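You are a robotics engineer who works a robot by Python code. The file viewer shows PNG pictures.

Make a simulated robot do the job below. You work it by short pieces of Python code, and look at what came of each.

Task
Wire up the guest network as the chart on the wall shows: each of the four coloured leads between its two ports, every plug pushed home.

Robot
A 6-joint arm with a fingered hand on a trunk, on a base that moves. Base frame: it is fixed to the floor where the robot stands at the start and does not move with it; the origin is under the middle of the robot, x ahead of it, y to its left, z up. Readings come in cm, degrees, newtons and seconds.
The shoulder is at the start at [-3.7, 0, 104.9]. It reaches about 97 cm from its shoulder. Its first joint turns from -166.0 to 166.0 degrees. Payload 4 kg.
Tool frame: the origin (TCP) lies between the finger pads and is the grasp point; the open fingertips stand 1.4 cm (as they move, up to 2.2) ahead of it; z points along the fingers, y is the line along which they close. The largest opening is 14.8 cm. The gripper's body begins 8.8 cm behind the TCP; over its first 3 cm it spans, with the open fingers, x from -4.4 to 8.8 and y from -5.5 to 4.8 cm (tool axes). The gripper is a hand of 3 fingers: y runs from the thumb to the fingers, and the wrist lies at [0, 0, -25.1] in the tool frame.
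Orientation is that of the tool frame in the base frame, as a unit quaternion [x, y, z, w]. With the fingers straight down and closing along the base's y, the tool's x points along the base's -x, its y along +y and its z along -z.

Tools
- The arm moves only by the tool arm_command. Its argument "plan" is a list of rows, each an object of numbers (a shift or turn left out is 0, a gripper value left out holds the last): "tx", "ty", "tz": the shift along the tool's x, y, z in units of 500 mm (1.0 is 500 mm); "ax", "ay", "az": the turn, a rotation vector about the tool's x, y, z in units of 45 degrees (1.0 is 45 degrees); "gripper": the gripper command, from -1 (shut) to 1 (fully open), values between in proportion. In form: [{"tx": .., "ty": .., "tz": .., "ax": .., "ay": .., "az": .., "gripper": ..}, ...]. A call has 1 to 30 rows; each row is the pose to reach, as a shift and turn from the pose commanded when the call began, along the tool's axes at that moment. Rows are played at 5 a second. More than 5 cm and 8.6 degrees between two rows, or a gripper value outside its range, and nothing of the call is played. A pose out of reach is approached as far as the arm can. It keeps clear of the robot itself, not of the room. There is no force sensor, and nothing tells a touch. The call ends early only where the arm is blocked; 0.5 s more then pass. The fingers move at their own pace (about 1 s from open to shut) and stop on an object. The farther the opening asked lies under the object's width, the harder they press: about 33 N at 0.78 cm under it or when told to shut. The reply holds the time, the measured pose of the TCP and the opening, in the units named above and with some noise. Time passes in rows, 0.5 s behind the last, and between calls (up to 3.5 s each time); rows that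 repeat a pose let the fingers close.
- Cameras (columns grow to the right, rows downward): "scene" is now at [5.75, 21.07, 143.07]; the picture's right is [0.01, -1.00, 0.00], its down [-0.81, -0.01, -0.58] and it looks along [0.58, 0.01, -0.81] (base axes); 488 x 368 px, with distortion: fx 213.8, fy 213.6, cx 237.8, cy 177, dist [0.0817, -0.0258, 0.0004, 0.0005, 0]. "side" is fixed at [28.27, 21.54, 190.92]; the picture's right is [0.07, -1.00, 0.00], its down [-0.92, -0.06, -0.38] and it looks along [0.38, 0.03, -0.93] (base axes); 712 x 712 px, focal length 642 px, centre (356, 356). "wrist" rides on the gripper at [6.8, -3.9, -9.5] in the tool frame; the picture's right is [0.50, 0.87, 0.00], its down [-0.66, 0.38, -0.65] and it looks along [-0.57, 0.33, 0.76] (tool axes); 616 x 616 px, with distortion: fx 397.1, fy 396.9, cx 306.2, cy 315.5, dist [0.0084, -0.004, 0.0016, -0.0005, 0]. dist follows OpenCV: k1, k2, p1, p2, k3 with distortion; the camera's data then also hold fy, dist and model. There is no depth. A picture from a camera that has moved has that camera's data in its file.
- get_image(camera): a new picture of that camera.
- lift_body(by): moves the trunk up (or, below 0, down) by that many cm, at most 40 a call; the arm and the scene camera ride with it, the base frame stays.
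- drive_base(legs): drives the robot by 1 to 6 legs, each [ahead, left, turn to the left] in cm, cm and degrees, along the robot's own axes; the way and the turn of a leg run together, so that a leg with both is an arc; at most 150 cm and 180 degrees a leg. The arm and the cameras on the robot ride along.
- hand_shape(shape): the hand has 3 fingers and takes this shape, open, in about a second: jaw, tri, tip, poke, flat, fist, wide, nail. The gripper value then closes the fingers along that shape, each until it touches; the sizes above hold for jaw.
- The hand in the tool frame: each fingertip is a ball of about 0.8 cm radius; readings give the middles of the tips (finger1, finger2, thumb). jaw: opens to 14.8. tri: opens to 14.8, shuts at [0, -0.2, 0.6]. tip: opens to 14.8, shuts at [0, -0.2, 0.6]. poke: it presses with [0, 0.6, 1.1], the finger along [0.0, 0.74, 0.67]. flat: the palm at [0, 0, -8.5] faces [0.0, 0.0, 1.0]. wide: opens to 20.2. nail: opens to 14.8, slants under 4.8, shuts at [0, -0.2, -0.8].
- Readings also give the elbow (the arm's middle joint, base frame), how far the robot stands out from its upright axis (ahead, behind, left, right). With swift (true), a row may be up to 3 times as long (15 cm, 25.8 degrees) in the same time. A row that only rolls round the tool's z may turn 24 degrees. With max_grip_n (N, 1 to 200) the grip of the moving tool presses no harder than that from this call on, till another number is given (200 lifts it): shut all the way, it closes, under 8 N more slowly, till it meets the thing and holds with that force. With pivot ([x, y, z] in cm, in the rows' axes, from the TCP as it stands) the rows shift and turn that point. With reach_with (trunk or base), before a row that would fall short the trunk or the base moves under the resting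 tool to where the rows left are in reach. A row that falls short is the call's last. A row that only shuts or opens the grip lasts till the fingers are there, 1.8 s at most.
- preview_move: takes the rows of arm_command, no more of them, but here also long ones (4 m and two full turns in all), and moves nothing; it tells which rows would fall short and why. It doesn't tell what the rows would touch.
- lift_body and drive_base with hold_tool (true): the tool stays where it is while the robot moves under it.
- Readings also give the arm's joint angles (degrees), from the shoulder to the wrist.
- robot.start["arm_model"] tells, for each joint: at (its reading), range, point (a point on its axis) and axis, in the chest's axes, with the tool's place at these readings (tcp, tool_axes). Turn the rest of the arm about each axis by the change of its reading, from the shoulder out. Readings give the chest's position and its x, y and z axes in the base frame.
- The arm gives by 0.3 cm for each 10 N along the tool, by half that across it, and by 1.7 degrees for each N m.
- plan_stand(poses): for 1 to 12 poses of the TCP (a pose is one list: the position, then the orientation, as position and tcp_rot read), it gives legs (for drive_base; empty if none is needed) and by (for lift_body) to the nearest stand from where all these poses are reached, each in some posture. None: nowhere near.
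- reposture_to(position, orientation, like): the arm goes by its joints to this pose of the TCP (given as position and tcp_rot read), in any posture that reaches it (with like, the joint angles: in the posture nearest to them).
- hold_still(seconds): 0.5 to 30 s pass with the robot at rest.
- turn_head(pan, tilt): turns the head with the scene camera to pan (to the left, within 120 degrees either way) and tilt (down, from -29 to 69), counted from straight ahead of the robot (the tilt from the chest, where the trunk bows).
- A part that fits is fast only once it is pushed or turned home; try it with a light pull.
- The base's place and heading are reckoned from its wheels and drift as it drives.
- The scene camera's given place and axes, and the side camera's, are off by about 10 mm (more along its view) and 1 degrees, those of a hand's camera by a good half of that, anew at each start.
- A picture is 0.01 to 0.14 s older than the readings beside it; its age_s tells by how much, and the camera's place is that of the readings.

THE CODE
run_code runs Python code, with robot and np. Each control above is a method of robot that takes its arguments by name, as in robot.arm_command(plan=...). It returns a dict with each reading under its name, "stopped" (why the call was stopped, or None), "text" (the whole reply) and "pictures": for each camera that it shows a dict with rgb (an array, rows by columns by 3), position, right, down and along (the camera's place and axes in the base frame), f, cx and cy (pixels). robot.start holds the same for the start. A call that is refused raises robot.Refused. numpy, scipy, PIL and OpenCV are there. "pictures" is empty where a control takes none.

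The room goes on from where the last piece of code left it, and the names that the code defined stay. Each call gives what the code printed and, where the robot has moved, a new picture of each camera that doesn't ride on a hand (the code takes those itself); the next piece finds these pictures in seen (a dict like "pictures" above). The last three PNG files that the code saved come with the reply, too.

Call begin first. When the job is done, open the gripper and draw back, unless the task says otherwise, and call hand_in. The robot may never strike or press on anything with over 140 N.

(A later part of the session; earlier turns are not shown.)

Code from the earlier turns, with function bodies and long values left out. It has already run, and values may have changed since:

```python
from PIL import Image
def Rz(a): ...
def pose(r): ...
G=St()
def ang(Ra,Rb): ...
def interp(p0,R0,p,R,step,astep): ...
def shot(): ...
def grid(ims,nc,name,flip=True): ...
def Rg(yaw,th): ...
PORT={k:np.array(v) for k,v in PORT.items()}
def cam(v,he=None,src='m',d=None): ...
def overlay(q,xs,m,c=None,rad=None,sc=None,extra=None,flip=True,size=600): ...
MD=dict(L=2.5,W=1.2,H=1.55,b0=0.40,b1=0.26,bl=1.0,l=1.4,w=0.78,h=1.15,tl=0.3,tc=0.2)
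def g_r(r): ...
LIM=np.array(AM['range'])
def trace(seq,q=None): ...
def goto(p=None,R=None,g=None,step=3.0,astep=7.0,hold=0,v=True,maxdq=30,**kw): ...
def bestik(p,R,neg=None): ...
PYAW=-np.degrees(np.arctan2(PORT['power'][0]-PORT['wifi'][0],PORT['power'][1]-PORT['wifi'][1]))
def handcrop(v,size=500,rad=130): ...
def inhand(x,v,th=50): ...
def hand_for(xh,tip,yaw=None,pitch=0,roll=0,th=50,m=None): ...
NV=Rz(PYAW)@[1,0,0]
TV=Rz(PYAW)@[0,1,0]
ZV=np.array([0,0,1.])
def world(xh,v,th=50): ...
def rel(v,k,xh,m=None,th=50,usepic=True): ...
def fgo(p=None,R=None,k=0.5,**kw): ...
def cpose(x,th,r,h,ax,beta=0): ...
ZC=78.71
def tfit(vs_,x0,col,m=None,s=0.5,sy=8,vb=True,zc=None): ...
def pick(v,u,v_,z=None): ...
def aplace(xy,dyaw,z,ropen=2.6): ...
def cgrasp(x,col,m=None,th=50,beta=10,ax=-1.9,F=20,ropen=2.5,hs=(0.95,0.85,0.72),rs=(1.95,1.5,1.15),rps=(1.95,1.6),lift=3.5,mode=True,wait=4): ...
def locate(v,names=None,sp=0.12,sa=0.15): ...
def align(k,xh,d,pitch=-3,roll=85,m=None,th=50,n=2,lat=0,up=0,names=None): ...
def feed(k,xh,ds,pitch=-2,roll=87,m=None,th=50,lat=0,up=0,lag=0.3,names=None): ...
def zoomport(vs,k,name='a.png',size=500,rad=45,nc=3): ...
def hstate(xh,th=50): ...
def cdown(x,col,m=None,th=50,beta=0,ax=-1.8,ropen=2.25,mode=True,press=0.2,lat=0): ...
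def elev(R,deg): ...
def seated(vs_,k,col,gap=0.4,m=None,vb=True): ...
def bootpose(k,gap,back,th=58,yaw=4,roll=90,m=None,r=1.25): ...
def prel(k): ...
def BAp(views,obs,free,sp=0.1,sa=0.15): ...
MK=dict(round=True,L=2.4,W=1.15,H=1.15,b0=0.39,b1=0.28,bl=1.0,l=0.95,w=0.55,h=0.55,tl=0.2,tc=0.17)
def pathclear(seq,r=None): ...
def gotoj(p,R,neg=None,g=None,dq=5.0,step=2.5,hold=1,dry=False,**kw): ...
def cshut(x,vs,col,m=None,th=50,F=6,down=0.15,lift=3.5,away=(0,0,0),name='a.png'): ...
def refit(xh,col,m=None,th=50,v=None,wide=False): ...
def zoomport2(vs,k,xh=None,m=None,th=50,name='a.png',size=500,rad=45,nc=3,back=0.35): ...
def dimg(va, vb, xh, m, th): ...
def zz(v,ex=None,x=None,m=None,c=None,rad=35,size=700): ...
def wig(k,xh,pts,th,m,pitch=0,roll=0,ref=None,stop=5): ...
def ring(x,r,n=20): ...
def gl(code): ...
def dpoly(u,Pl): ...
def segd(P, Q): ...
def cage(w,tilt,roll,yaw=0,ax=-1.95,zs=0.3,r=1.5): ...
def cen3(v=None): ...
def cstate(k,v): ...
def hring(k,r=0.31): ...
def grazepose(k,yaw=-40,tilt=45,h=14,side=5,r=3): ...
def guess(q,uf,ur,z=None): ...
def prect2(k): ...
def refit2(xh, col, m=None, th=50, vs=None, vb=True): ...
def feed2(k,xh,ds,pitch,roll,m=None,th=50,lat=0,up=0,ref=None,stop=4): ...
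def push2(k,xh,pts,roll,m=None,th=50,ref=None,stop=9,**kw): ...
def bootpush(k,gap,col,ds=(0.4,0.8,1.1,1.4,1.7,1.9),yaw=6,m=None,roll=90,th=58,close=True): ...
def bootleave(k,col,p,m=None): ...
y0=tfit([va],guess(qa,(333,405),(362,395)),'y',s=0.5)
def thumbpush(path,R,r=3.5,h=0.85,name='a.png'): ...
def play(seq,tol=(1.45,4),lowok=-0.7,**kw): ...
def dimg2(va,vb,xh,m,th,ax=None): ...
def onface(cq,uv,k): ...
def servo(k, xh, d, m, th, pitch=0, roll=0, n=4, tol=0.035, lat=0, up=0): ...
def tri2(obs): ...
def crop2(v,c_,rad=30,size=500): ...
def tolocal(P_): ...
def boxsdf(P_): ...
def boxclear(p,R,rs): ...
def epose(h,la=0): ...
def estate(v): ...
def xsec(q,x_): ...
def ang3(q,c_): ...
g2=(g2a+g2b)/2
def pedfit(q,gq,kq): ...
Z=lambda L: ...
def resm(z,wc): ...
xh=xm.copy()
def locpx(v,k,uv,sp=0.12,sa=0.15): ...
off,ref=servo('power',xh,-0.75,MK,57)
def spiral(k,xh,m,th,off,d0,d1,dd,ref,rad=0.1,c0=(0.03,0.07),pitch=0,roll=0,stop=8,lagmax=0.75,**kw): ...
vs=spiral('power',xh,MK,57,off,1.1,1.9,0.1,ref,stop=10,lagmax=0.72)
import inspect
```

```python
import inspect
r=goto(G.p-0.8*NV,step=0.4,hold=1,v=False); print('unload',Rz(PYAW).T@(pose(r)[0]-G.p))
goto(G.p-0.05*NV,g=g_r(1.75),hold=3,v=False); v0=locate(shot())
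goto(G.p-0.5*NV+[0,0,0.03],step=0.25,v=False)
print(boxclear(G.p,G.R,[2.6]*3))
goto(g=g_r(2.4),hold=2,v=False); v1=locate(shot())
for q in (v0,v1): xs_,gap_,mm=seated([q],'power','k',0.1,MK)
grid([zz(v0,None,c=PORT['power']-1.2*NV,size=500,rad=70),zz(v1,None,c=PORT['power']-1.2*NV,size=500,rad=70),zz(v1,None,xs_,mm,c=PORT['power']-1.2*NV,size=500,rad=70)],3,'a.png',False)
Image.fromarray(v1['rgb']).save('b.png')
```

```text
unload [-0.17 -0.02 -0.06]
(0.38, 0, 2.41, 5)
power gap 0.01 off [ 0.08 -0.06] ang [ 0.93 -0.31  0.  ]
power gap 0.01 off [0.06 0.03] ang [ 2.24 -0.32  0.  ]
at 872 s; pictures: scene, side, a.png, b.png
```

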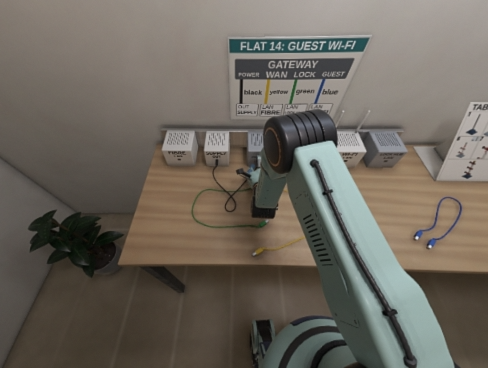

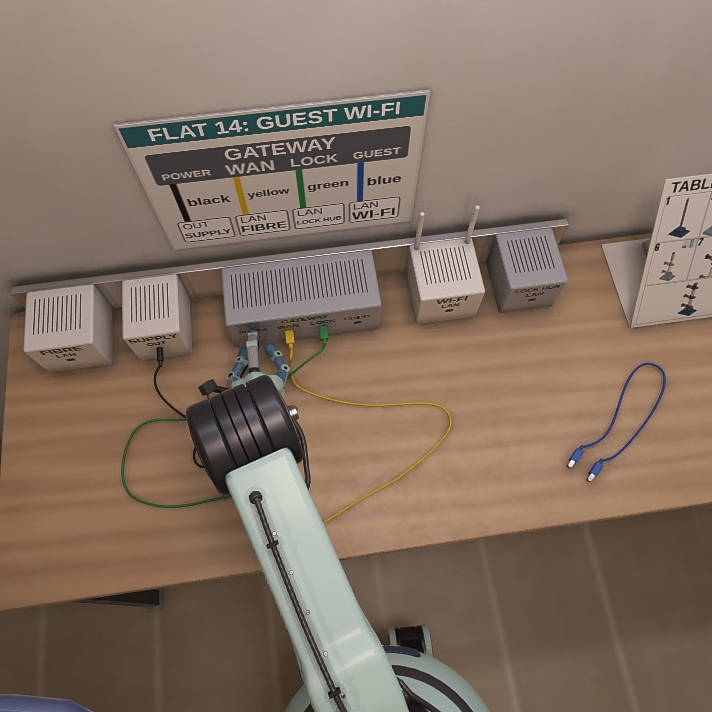

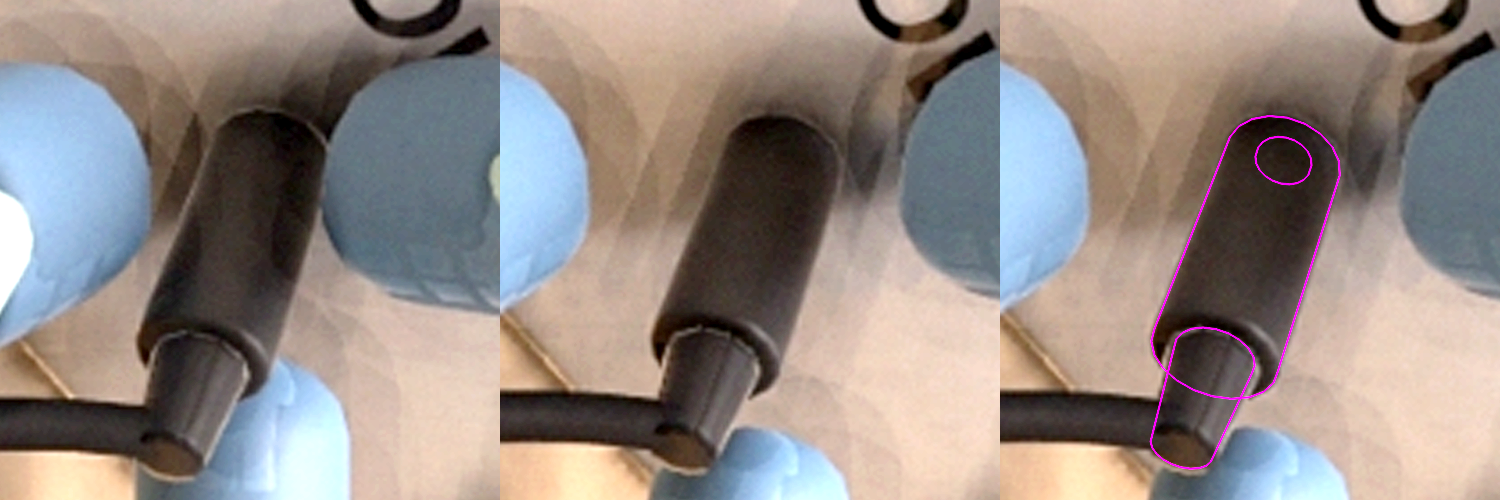

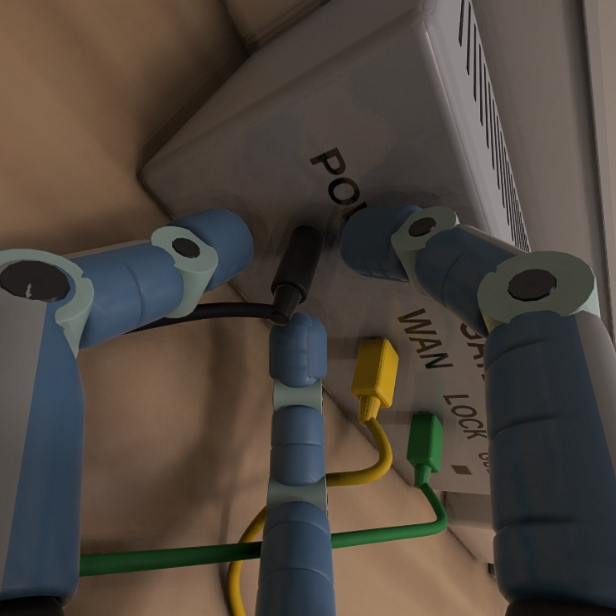

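```python
goto(G.p-1.2*NV+[0,0,0.1],step=0.4,v=False)
goto(G.p-1.8*NV+[0,0,0.3],g=g_r(3.0),step=0.6,v=False); va=shot()
fgo(G.p-1.5*NV+[0,0,3.5],step=1,v=False); vb=shot()
p,R,cl,dv=grazepose('power',-55,40,13.5,7); print(p,cl,dv,ang(R,G.R))
grid([va,vb],2,'a.png',False)
print(trace([(a,b,None) for a,b,_ in interp(G.p,G.R,p,R,3,7)])[2][[0,-1]])
```

```text
[79.13 26.36 86.45] (1.2, 9, 6.01, 8) [-1.71 -5.07 14.24] 61.886338439067536
[[-18.7   56.6    0.   120.2   20.2  -74.7   59.1 ]
 [-25.62  55.38   0.    81.11 119.27 -49.73   5.94]]
at 875 s; pictures: scene, side, a.png
```

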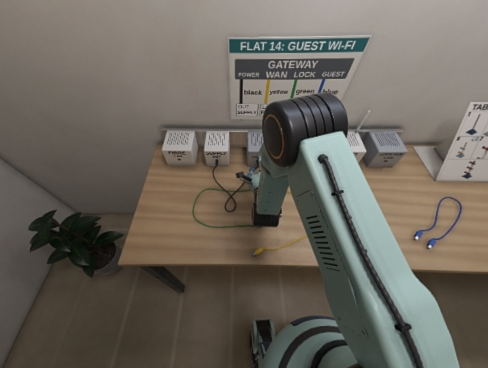

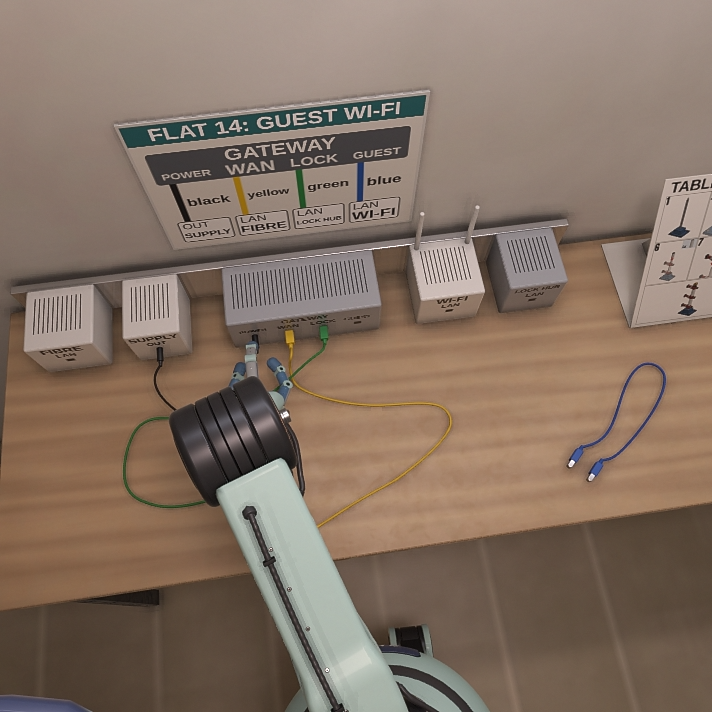

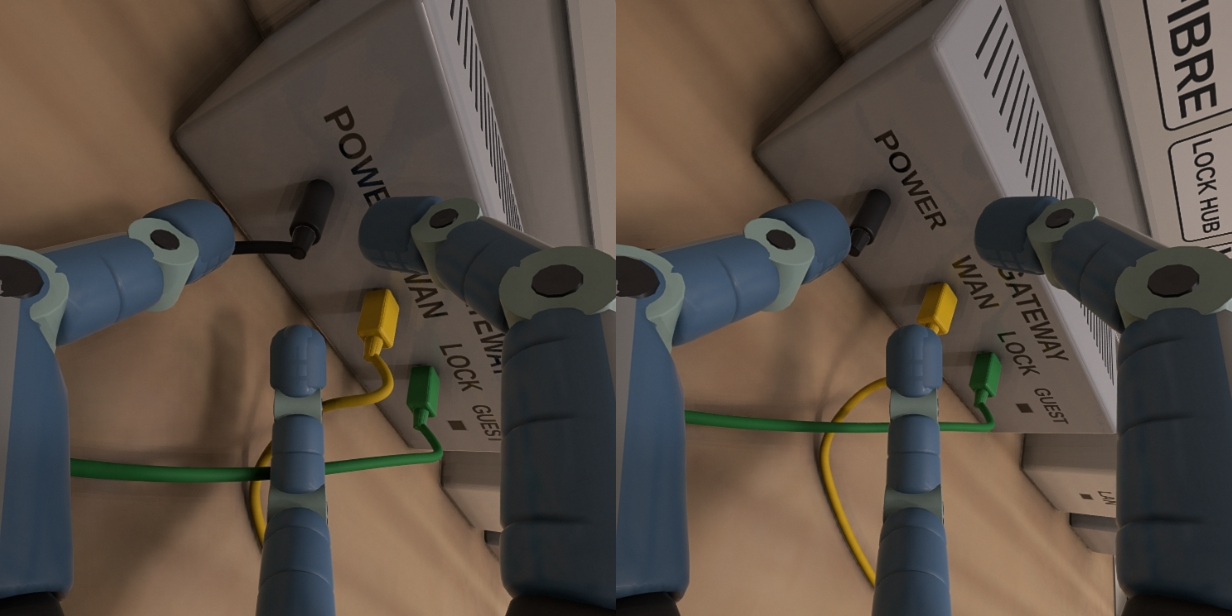

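```python
fgo(G.p-1.0*NV+[0,0,2.5],step=1.5,v=False)
p,R,cl,dv=grazepose('power',-55,40,13.5,7)
fgo(p-3*NV+[0,0,3],R,step=1.5,astep=5,v=False); fgo(p,R,step=1,hold=2); vg=shot()
Image.fromarray(vg['rgb']).save('b.png')
grid([zz(vg,None,c=PORT[k]-1.0*NV,size=500,rad=55) for k in('power','wan','lock')],3,'a.png',False)
```

```text
at [79.12 26.38 86.56] err [-0.01  0.02  0.11] ang 0.28 w 4.25 q [-25.6, 55.2, 0.0, 81.3, 119.4, -49.6, 6.0]
at 880 s; pictures: scene, side, b.png, a.png
```

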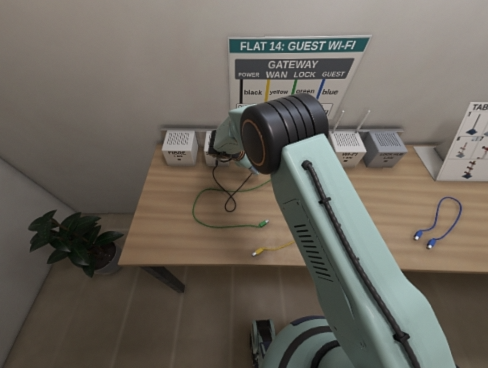

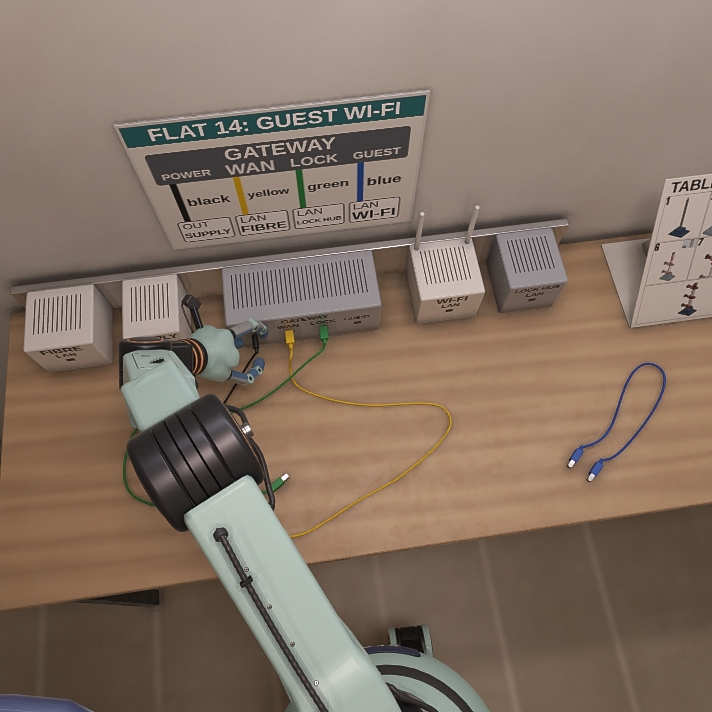

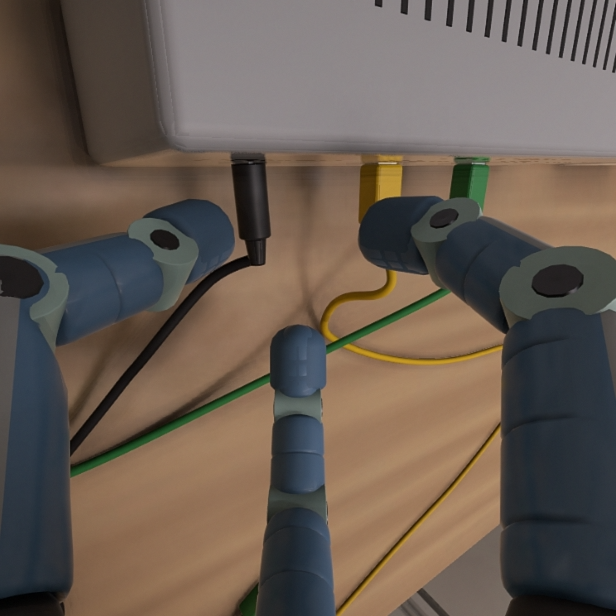

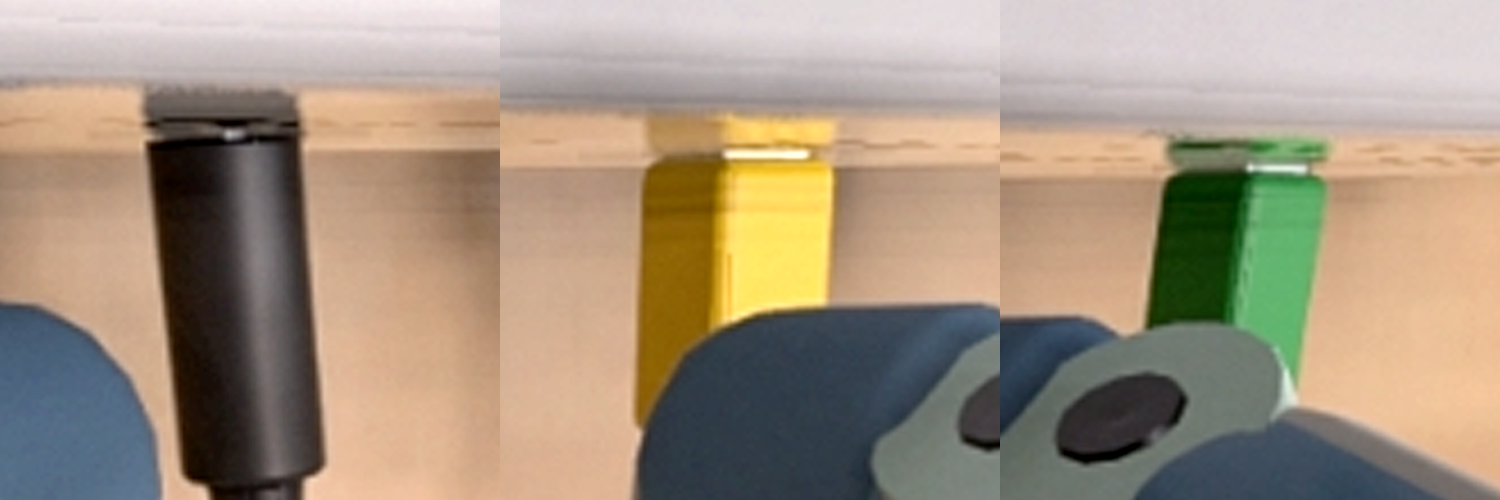

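```python
fgo(G.p+[-6,0,5],step=1.5,v=False)
print(g2, y0 if 'y0' in globals() else None)
for nm,xy,yw in(('g2',(56,25.5),-63),('park',(57,-14),-45),('y0',(45,27),125),('y0p',(52,32),70)):
    for side in(1,-1):
        for z in (80,90):
            try: print(nm,side,z,np.round(bestik(np.r_[xy,z],Rg(yw+90*side,0),neg=False)))
            except Exception as e: print(nm,side,z,e)
for t_ in (20,24,28):
  for n_ in (56,60):
    o=[]
    for yw in(-60,-45,-30,-15,0):
        x=np.r_[n_,t_,ZC,yw,0,0]; p,R=cpose(x,50,2.25,0.95,-1.9)
        try: o.append(np.round(bestik(p+[0,0,4],R,neg=True))[3:])
        except Exception as e: o.append('no')
    print(n_,t_,o)
```

```text
[ 56.42  24.73  78.71 -65.18   0.     0.  ] [51.31 28.12 78.71 91.82  0.    0.  ]
g2 1 80 [-16.  41.   0. 121.  -8.  12.  56.]
g2 1 90 [-17.  27.   0. 124.  -4.  24.  53.]
g2 -1 80 [ -16.   41.    0.  121.   -8.   12. -124.]
g2 -1 90 [ -17.   27.    0.  124.   -4.   24. -127.]
park 1 80 [ 34.  47.   0. 105.   8.  24. -27.]
park 1 90 [ 35.  35.   0. 107.   6.  34. -25.]
park -1 80 [ 34.  47.   0. 105.   8.  24. 153.]
park -1 90 [ 35.  35.   0. 107.   6.  34. 155.]
y0 1 80 [ -24.   38.    0.  139. -134.    3.    3.]
y0 1 90 [ -25.   19.    0.  142.  -10.   14. -121.]
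y0 -1 80 no ik
y0 -1 90 [-25.  19.   0. 142. -10.  14.  59.]
y0p 1 80 [-27.  41.   0. 124. -14.  10. -60.]
y0p 1 90 [-27.  26.   0. 126.  -7.  23. -67.]
y0p -1 80 [-27.  41.   0. 124. -14.  10. 120.]
y0p -1 90 [-27.  26.   0. 126.  -7.  23. 113.]
56 20 [array([125., 100., -54.,  58.]), array([134.,  79., -54.,  67.]), array([142.,  58., -60.,  74.]), 'no', 'no']
60 20 [array([119., 100., -54.,  51.]), array([129.,  79., -53.,  61.]), array([137.,  57., -57.,  68.]), array([144.,  35., -65.,  70.]), 'no']
56 24 [array([120., 107., -55.,  53.]), array([129.,  87., -54.,  62.]), array([138.,  66., -57.,  71.]), 'no', 'no']
60 24 [array([114., 106., -56.,  48.]), array([124.,  87., -53.,  56.]), array([133.,  65., -55.,  65.]), array([141.,  42., -62.,  69.]), 'no']
56 28 [array([114., 113., -58.,  49.]), array([124.,  95., -54.,  57.]), array([134.,  74., -55.,  66.]), array([142.,  52., -62.,  72.]), 'no']
60 28 [array([109., 112., -58.,  44.]), array([119.,  94., -54.,  51.]), array([129.,  72., -54.,  60.]), array([137.,  50., -59.,  66.]), array([143.,  27., -65.,  66.])]
at 882 s; pictures: scene, side
```

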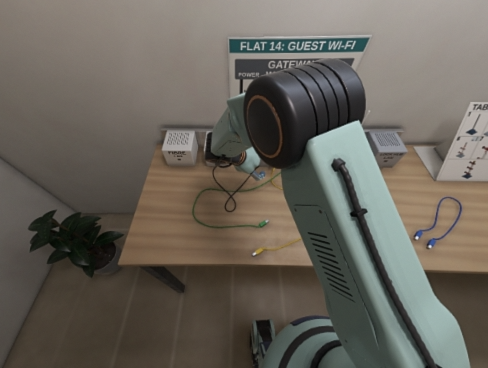

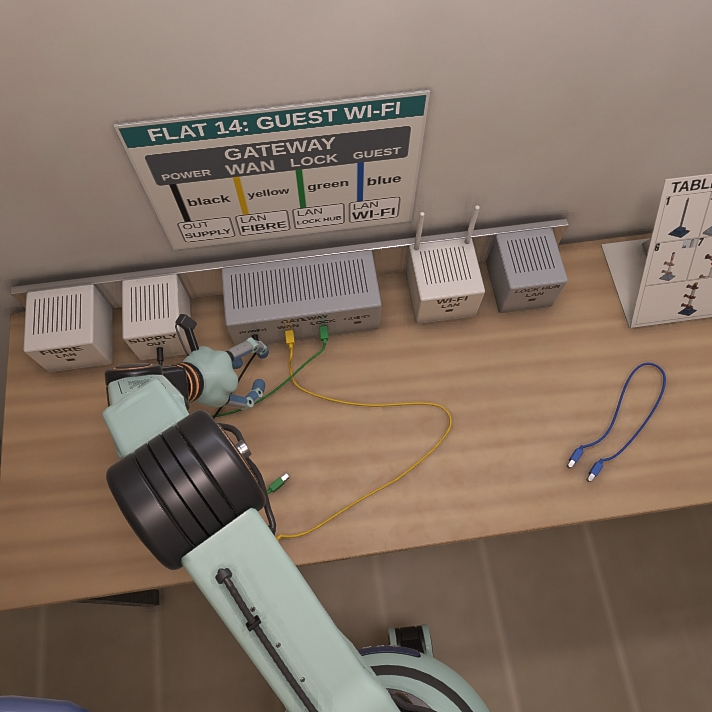

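```python
print(LIM)
x=np.r_[44.5,28,ZC,125,0,0]
xh0=np.array(xh if False else [0,0,0,0,0,0],float)
p,R=cpose(x,50,1.5,0.8,-1.8,3); xh_t=inhand(x,{'pt':p,'Rt':R}); print(xh_t)
for ng in(True,False):
    for dz in(0,5):
        try: print('grip',ng,dz,np.round(bestik(p+[0,0,dz],R,neg=ng)))
        except Exception as e: print(ng,e)
    for k in ('fibre','guest'):
      for d in (-7,1):
        pp,RR=hand_for(xh_t,PORT[k]+d*NV,pitch=-3,roll=89)
        try: print(k,ng,d,np.round(bestik(pp,RR,neg=ng)))
        except Exception as e: print(k,ng,e)
for yw in (125,100,80,60,30,0):
    pp,RR=cpose(np.r_[55,38,ZC,yw,0,0],50,1.5,6,-1.8,3)
    o=[]
    for ng in(True,False):
        try: o.append(np.round(bestik(pp,RR,neg=ng)))
        except Exception as e: o.append(None)
    print(yw,o)
```

```text
[[-164.  164.]
 [ -84.  118.]
 [   0.    0.]
 [   2.  147.]
 [-164.  164.]
 [-115.  115.]
 [-172.  172.]]
[ 1.74  0.09 -1.17  3.   -0.    0.  ]
grip True 0 [   5.   55.    0.  118. -128.  -51.   61.]
grip True 5 [   5.   47.    0.  122. -130.  -54.   65.]
fibre True -7 [-36.  74.   0.  91.  -4. -75. 150.]
fibre True 1 [-31.  78.   0.  76.  -9. -64. 153.]
guest True -7 [ 31.  73.   0.  98. -71. -86. 158.]
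guest True 1 [ 27.  76.   0.  84. -68. -81. 168.]
grip False 0 [   5.   55.    0.  118.   52.   51. -119.]
grip False 5 [   5.   47.    0.  122.   50.   54. -115.]
fibre False no ik
fibre False no ik
guest False -7 [ 31.  73.   0.  98. 109.  86. -22.]
guest False 1 [ 27.  76.   0.  84. 112.  81. -12.]
125 [array([  -7.,   52.,    0.,  101., -128.,  -61.,   82.]), array([ -7.,  52.,   0., 101.,  52.,  61., -98.])]
100 [array([  -5.,   47.,    0.,  119., -100.,  -50.,   71.]), array([  -5.,   47.,    0.,  119.,   80.,   50., -109.])]
80 [array([ -6.,  45.,   0., 132., -69., -50.,  57.]), array([  -6.,   45.,    0.,  132.,  111.,   50., -123.])]
60 [array([-13.,  46.,   0., 142., -38., -59.,  49.]), array([ -13.,   46.,    0.,  142.,  142.,   59., -132.])]
30 [None, None]
0 [array([-54.,  48.,   0., 137.,  54., -58.,  65.]), array([ -54.,   48.,    0.,  137., -126.,   58., -115.])]
at 882 s; pictures: none, as the robot has not moved
```

```python
for yw in(-63,-45,-30,-15):
    pp,RR=cpose(np.r_[58,-14,ZC,yw,0,0],50,1.5,0.8,-1.8,3)
    try: print(yw,np.round(bestik(pp,RR,neg=True)))
    except Exception as e: print(yw,e)
p,R=cpose(g2,50,2.25,0.95,-1.9,3)
fgo(p+[0,0,6],R,g=g_r(2.25),step=2,astep=5,hold=2); v=shot()
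g2=tfit([v],g2,'g',s=0.8); print(g2)
grid([v['rgb'],overlay(cam(v),g2,MD,size=616,flip=False)],2,'a.png',False)
```

```text
-63 [ 14.  54.   0. 127.  46. -54.  68.]
-45 [ 23.  55.   0. 133.  19. -62.  69.]
-30 [ 33.  56.   0. 135.  -2. -66.  63.]
-15 [ 43.  56.   0. 133. -24. -63.  58.]
at [55.52 26.21 86.06] err [-0.21  0.03 -0.26] ang 0.04 w 2.86 q [-42.7, 48.3, 0.0, 114.6, 117.4, -58.8, 47.4]
gfit [ 55.63  25.98  78.71 -75.27   0.     0.  ] tip [55.97 24.68 78.71] score -1.6
[ 55.63  25.98  78.71 -75.27   0.     0.  ]
at 884 s; pictures: scene, side, a.png
```

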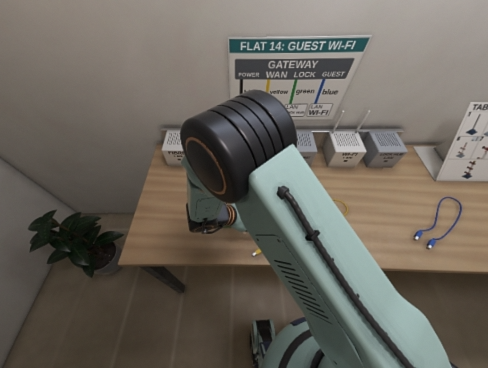

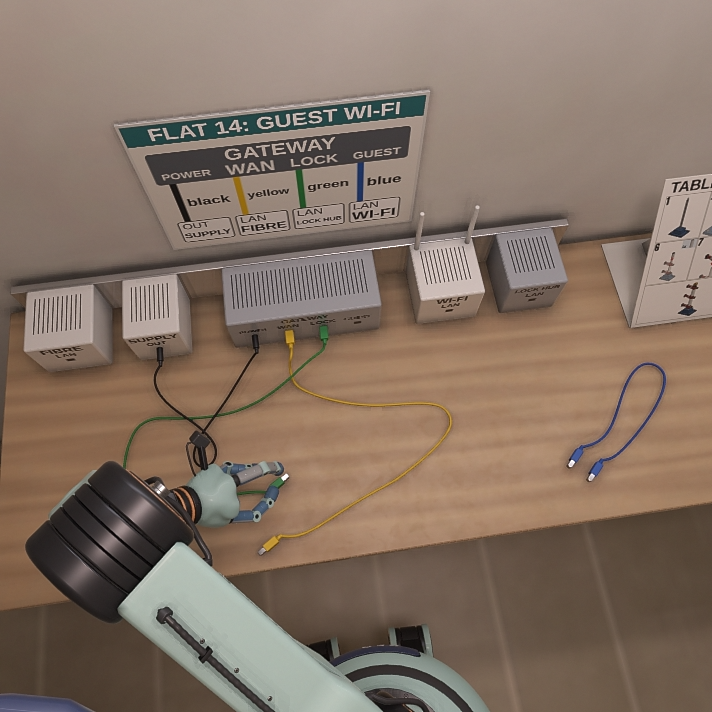

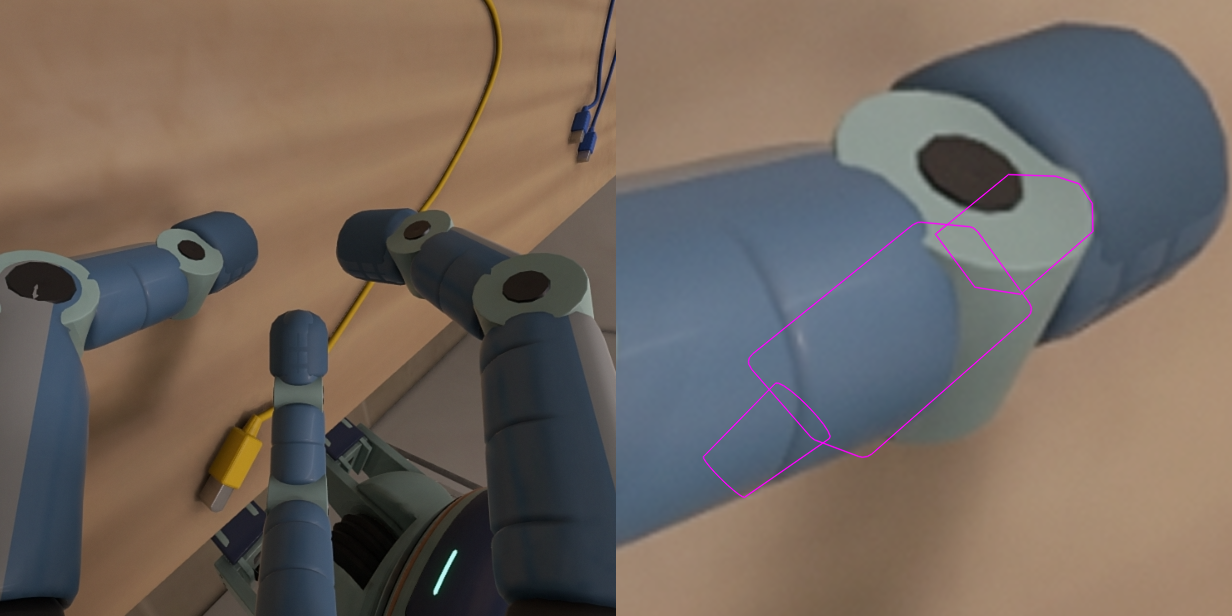

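```python
g2=np.array([56.42,24.73,78.71,-64,0,0])
p,R=cpose(g2,50,2.25,0.95,-1.9,3)
fgo(p+[0,0,1.6],R,g=g_r(2.25),step=1.5,hold=2,v=False); v=shot()
xx=tfit([v],g2,'g',s=0.5); print(xx)
grid([v['rgb'],overlay(cam(v),xx,MD,size=616,flip=False)],2,'a.png',False)
```

```text
gfit [ 56.41  24.28  78.71 -58.78   0.     0.  ] tip [57.11 23.13 78.71] score 364.7
[ 56.41  24.28  78.71 -58.78   0.     0.  ]
at 885 s; pictures: scene, side, a.png
```

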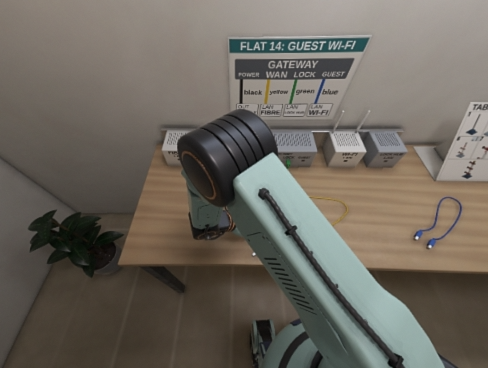

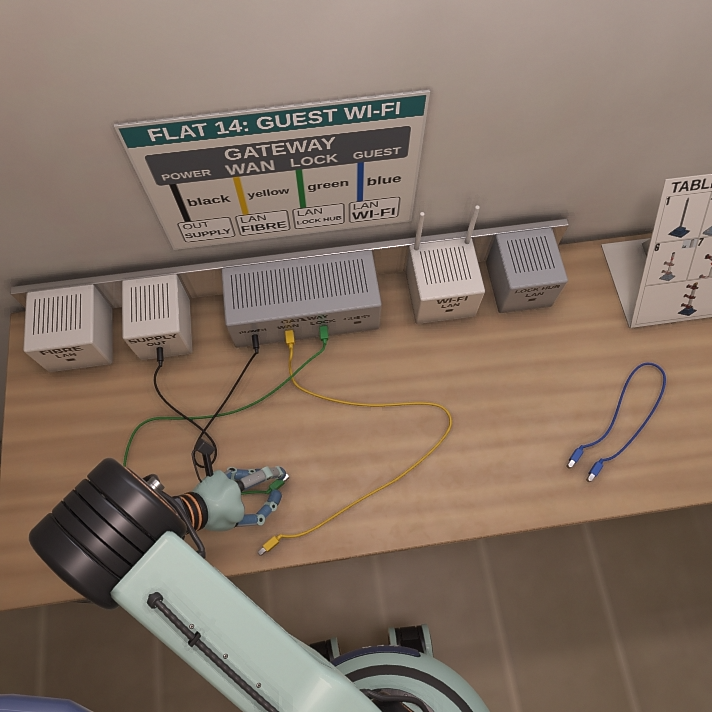

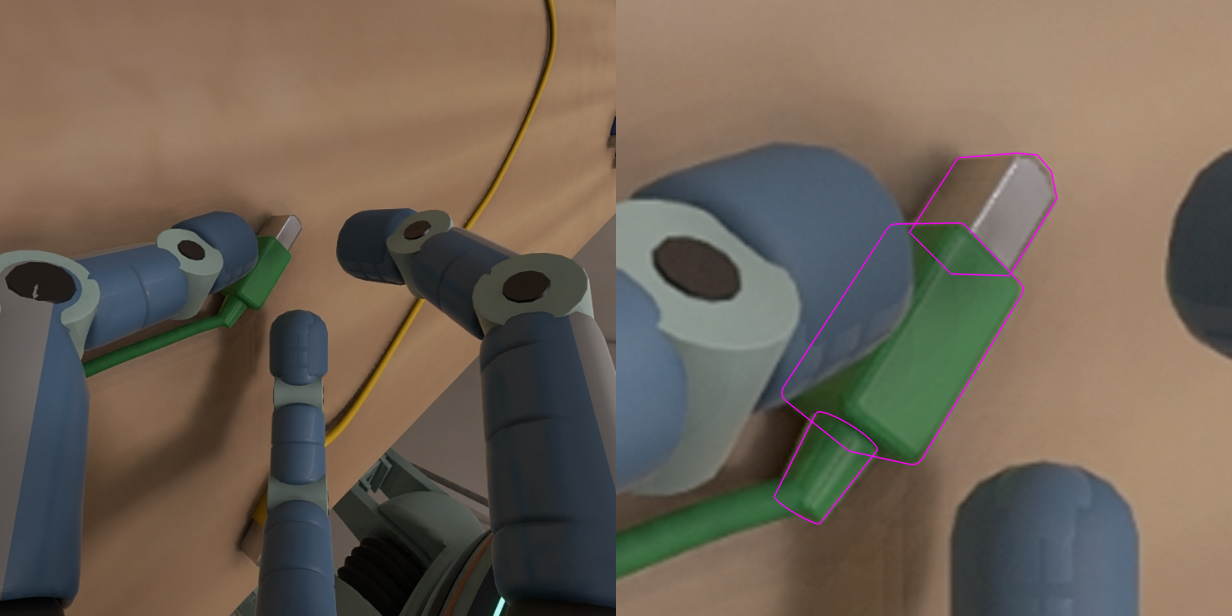

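```python
x,vs=cdown(xx,'g',beta=3)
x=tfit([vs[-1]],x,'g',s=0.3)
xh=cshut(x,vs[-1:],'g',lift=2.0)
```

```text
gfit [ 56.56  24.23  78.71 -58.71   0.     0.  ] tip [57.26 23.08 78.71] score 428.7
down [-0.17  0.18  0.12] [-0.13 -0.19  2.72 -2.35 -1.93  0.13 -2.13  1.8   0.26]
gfit [ 56.49  24.27  78.71 -58.76   0.     0.  ] tip [57.19 23.12 78.71] score 426.9
shut 1.45 [-0.15 -0.04 -0.05] [-1.08 -0.29  1.61 -1.85 -1.59  0.19 -1.93  0.92  0.24]
gfit [ 1.81  0.01 -0.99 -0.42 -3.02 -0.16] tip [ 3.16 -0.   -1.06] score 229.4
1.46 [-1.05  0.14  1.5  -1.84 -1.22 -0.1  -1.92  1.27 -0.06]
at 891 s; pictures: scene, side, a.png
```

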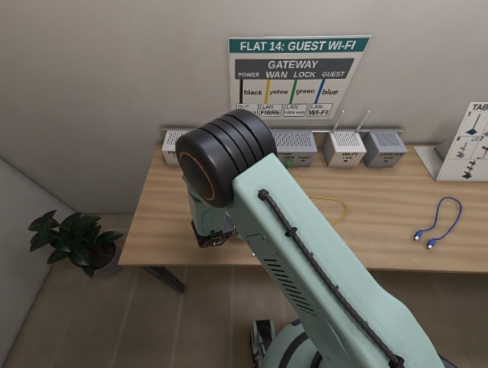

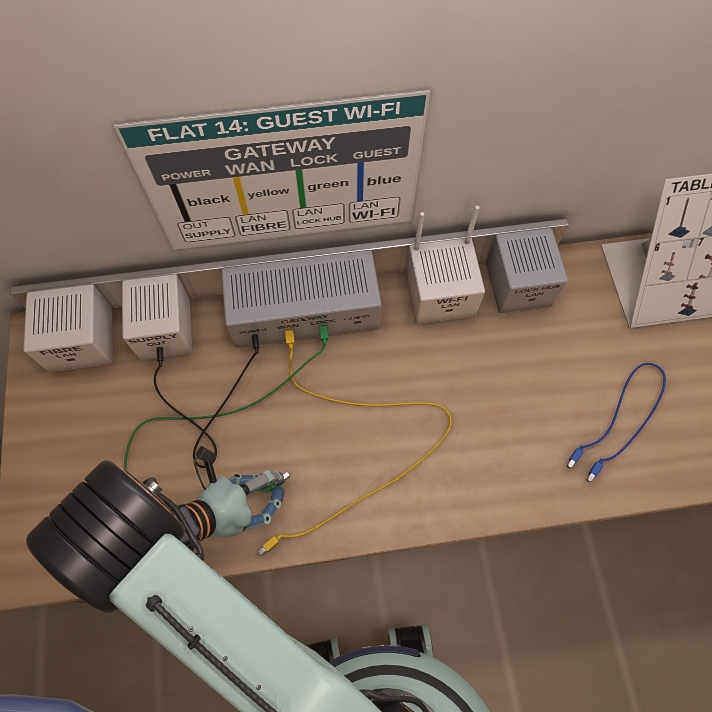

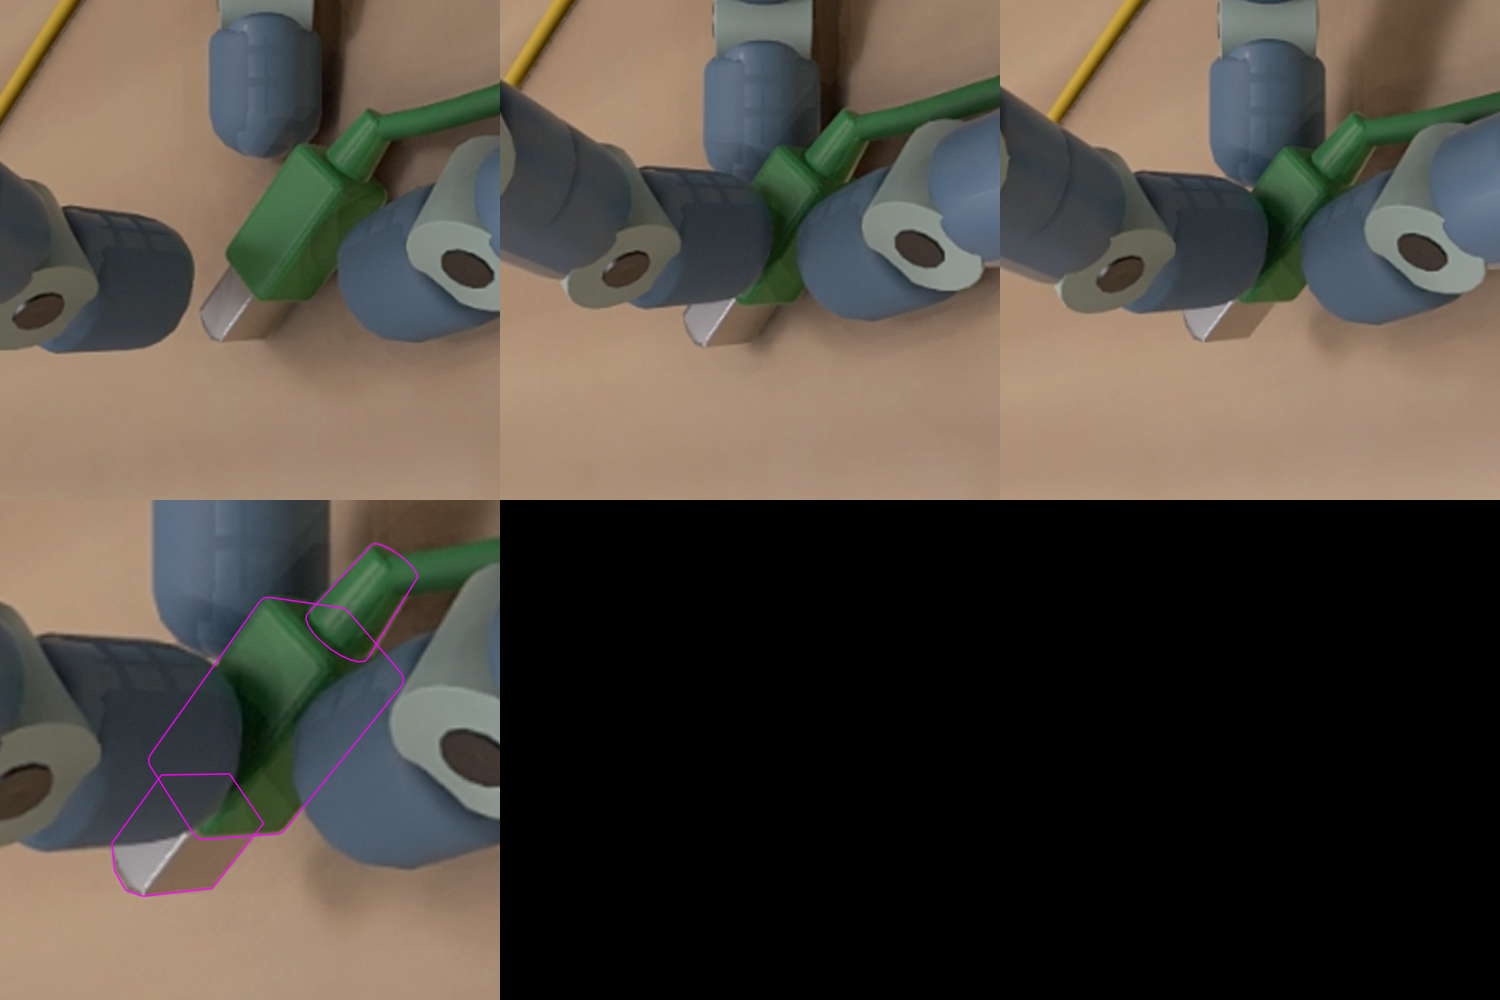

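```python
v_ref=shot(); zgrip=G.p[2]-2.0
R=Rz(5)@G.R
fgo(G.p+[1.5,-20,0.6],R,step=1.0,hold=1); v=shot(); print(dimg(v_ref,v,xh,MD,50)); Image.fromarray(v['rgb']).save('a.png')
```

```text
at [56.87  5.82 82.38] err [-0.06  0.08 -0.04] ang 0.34 w 1.41 q [-14.4, 50.6, 0.0, 134.6, 64.0, -55.8, 71.6]
(array([0, 0]), 0.96)
at 896 s; pictures: scene, side, a.png
```

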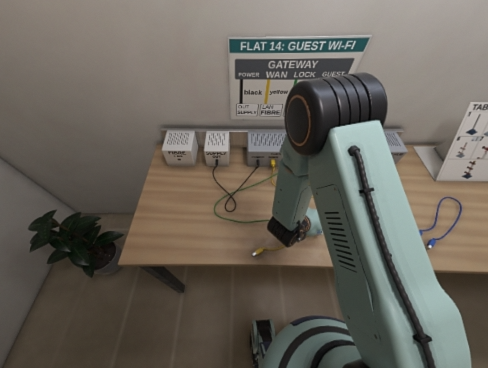

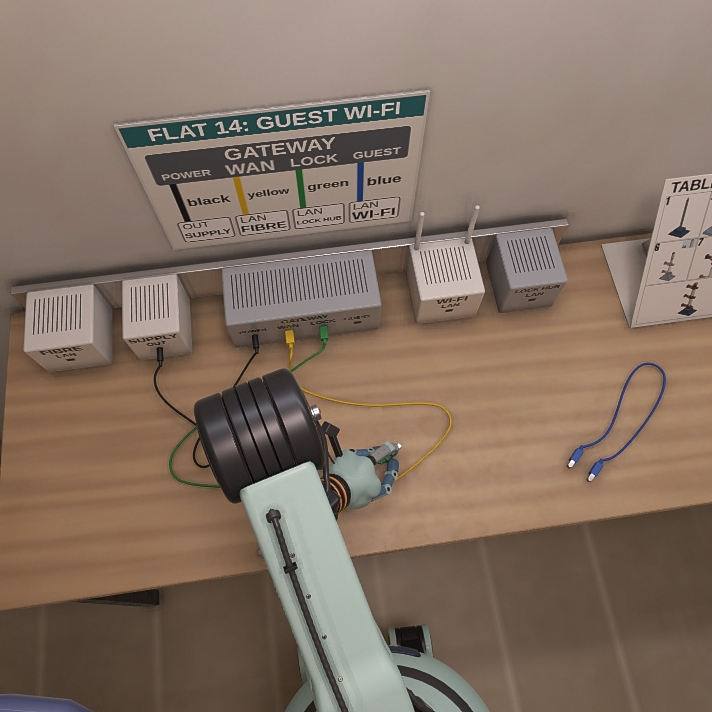

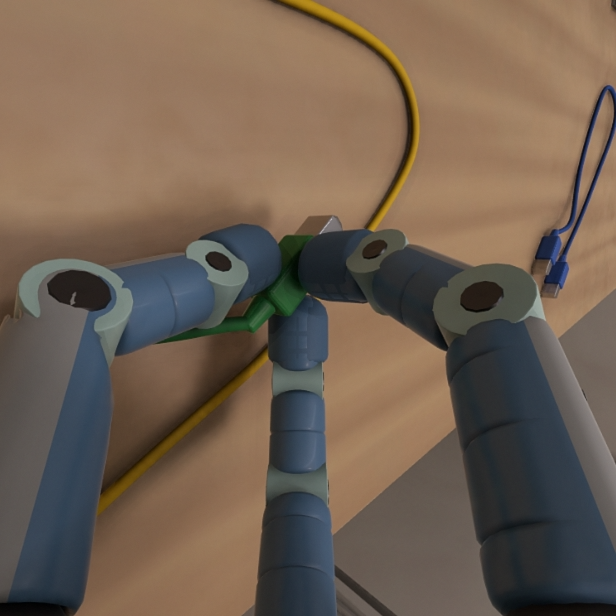

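```python
R=Rz(8)@G.R
fgo(np.r_[56.5,-15.5,G.p[2]],R,step=1.0,hold=1); v=shot(); print(dimg(v_ref,v,xh,MD,50)); Image.fromarray(v['rgb']).save('a.png'); print(world(xh,v))
```

```text
at [ 56.44 -15.53  82.42] err [-0.06 -0.03  0.02] ang 0.23 w 1.41 q [27.8, 50.8, 0.0, 134.0, 16.5, -58.8, 66.9]
(array([ 0, -1]), 0.9)
[ 57.74 -16.95  81.43 -48.95  -2.73  -0.12]
at 901 s; pictures: scene, side, a.png
```

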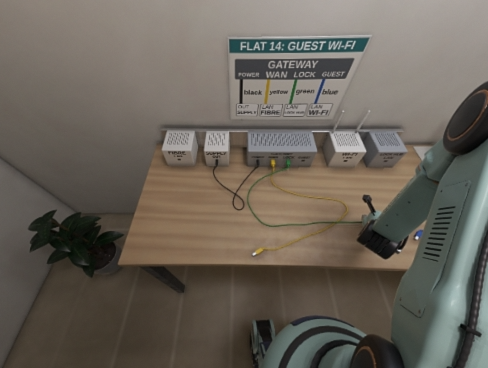

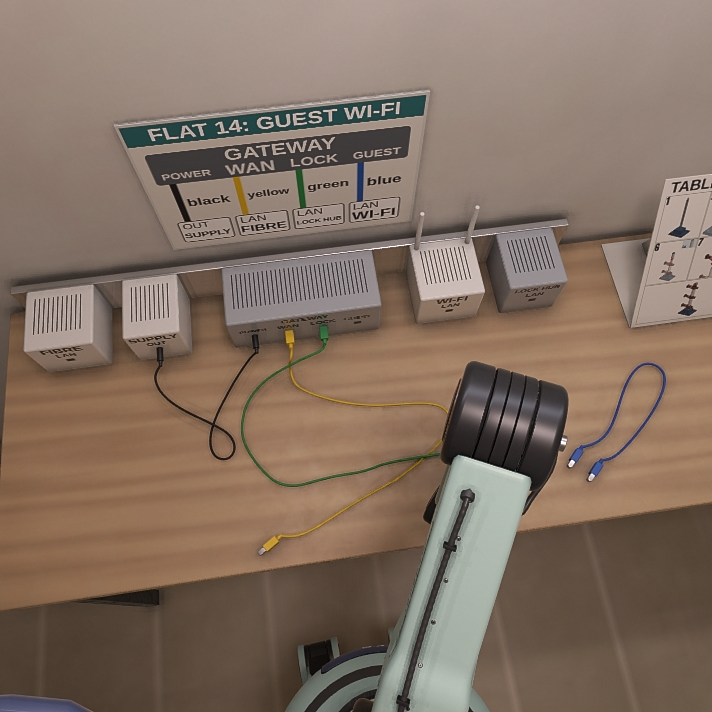

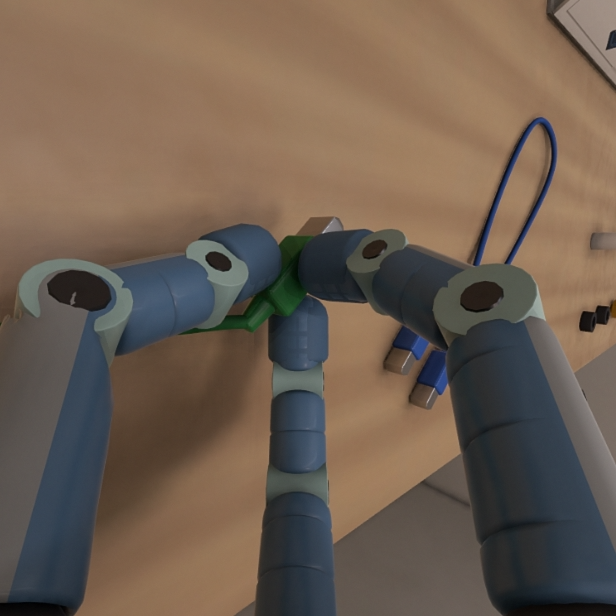

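```python
fgo(G.p+[0,2.0,-1.2],step=0.7,hold=1,v=False)
v=shot(); w=world(xh,v); print(w, G.p[2]-zgrip)
r=goto(G.p-[0,0,w[2]-ZC-0.02],step=0.3,hold=1,v=False); print(pose(r)[0]-G.p, world(xh,shot()))
goto(g=g_r(2.3),hold=3,v=False); va=shot()
g2=tfit([va],world(xh,va),'g',s=0.3)
goto(G.p+[0,0,1.5],step=0.5,v=False); vb=shot(); fgo(G.p+[0,0,5],step=1.5,v=False)
grid([handcrop(va),overlay(cam(vb),g2,MD,size=500,flip=False)],2,'a.png',False)
```

```text
[ 57.7  -14.91  80.21 -48.94  -2.56  -0.15] 1.4392853639877217
[-0.03  0.14  0.11] [ 57.76 -14.65  78.8  -48.97  -2.58  -0.01]
gfit [ 57.43 -15.25  78.71 -59.92   0.     0.  ] tip [ 58.1  -16.42  78.71] score 333.8
at 908 s; pictures: scene, side, a.png
```

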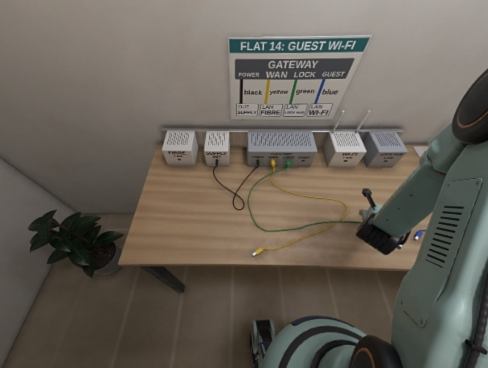

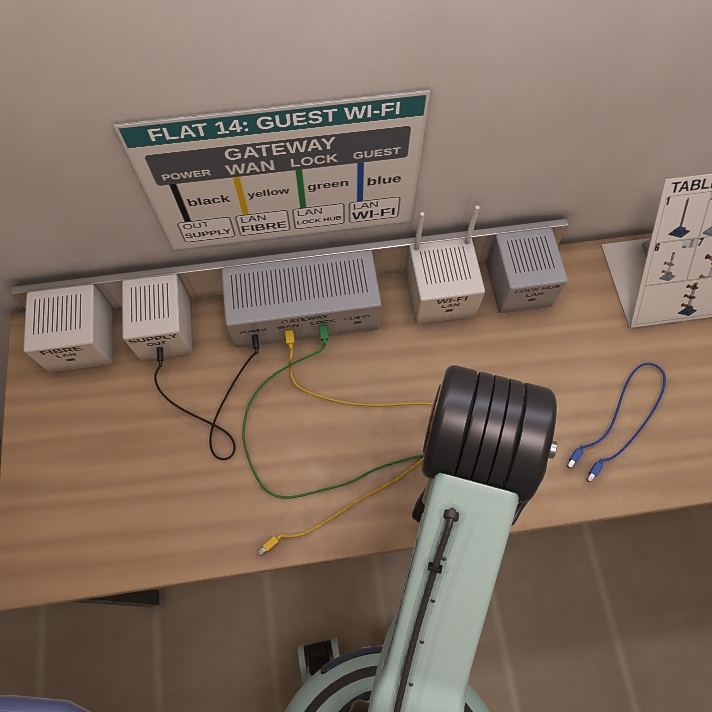

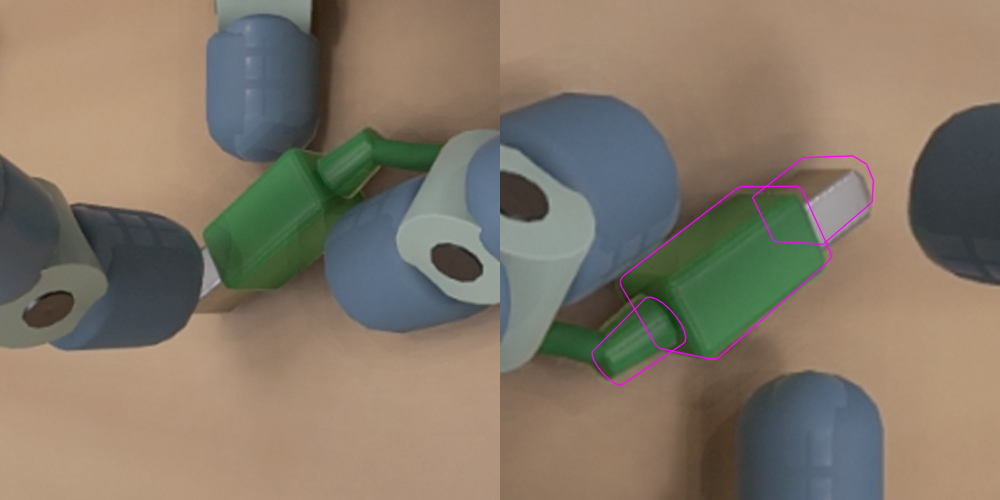

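```python
y0=np.r_[44.5,28,ZC,125,0,0]
p,R=cpose(y0,50,2.25,0.95,-1.9,3)
wps=[((68,-10,90),Rg(-20,45)),((68,5,90),Rg(45,45)),((60,18,89),Rg(100,48)),(p+[0,0,6]-3*Rz(125)[:,0],R)]
q=None; pp,RR=G.p,G.R
for a,b in wps:
    ok,mx,qq=trace([(c,d,None) for c,d,_ in interp(pp,RR,np.array(a,float),b,2.5,6)],q); q=qq[-1]; pp,RR=np.array(a,float),b; print(ok,round(mx,1),np.round(q),qq[:,3].max())
    assert ok
for a,b in wps: fgo(a,b,g=g_r(2.6),step=2.5,astep=6,v=False)
fgo(hold=2); v=shot(); Image.fromarray(v['rgb']).save('a.png')
```

```text
True 7.3 [ 27.  37.   0. 126. -13. -33.  67.] 138.6
True 8.5 [ 29.  40.   0. 115. -93. -45.  88.] 126.49048973422383
True 4.6 [  17.   45.    0.  106. -130.  -62.   83.] 115.49916309512471
True 2.6 [   8.   45.    0.  120. -135.  -57.   68.] 119.54813735081319
at [47.31 24.13 86.27] err [ 0.09 -0.06 -0.03] ang 0.19 w 3.64 q [8.3, 45.5, 0.0, 119.3, -134.9, -57.2, 67.8]
at 917 s; pictures: scene, side, a.png
```

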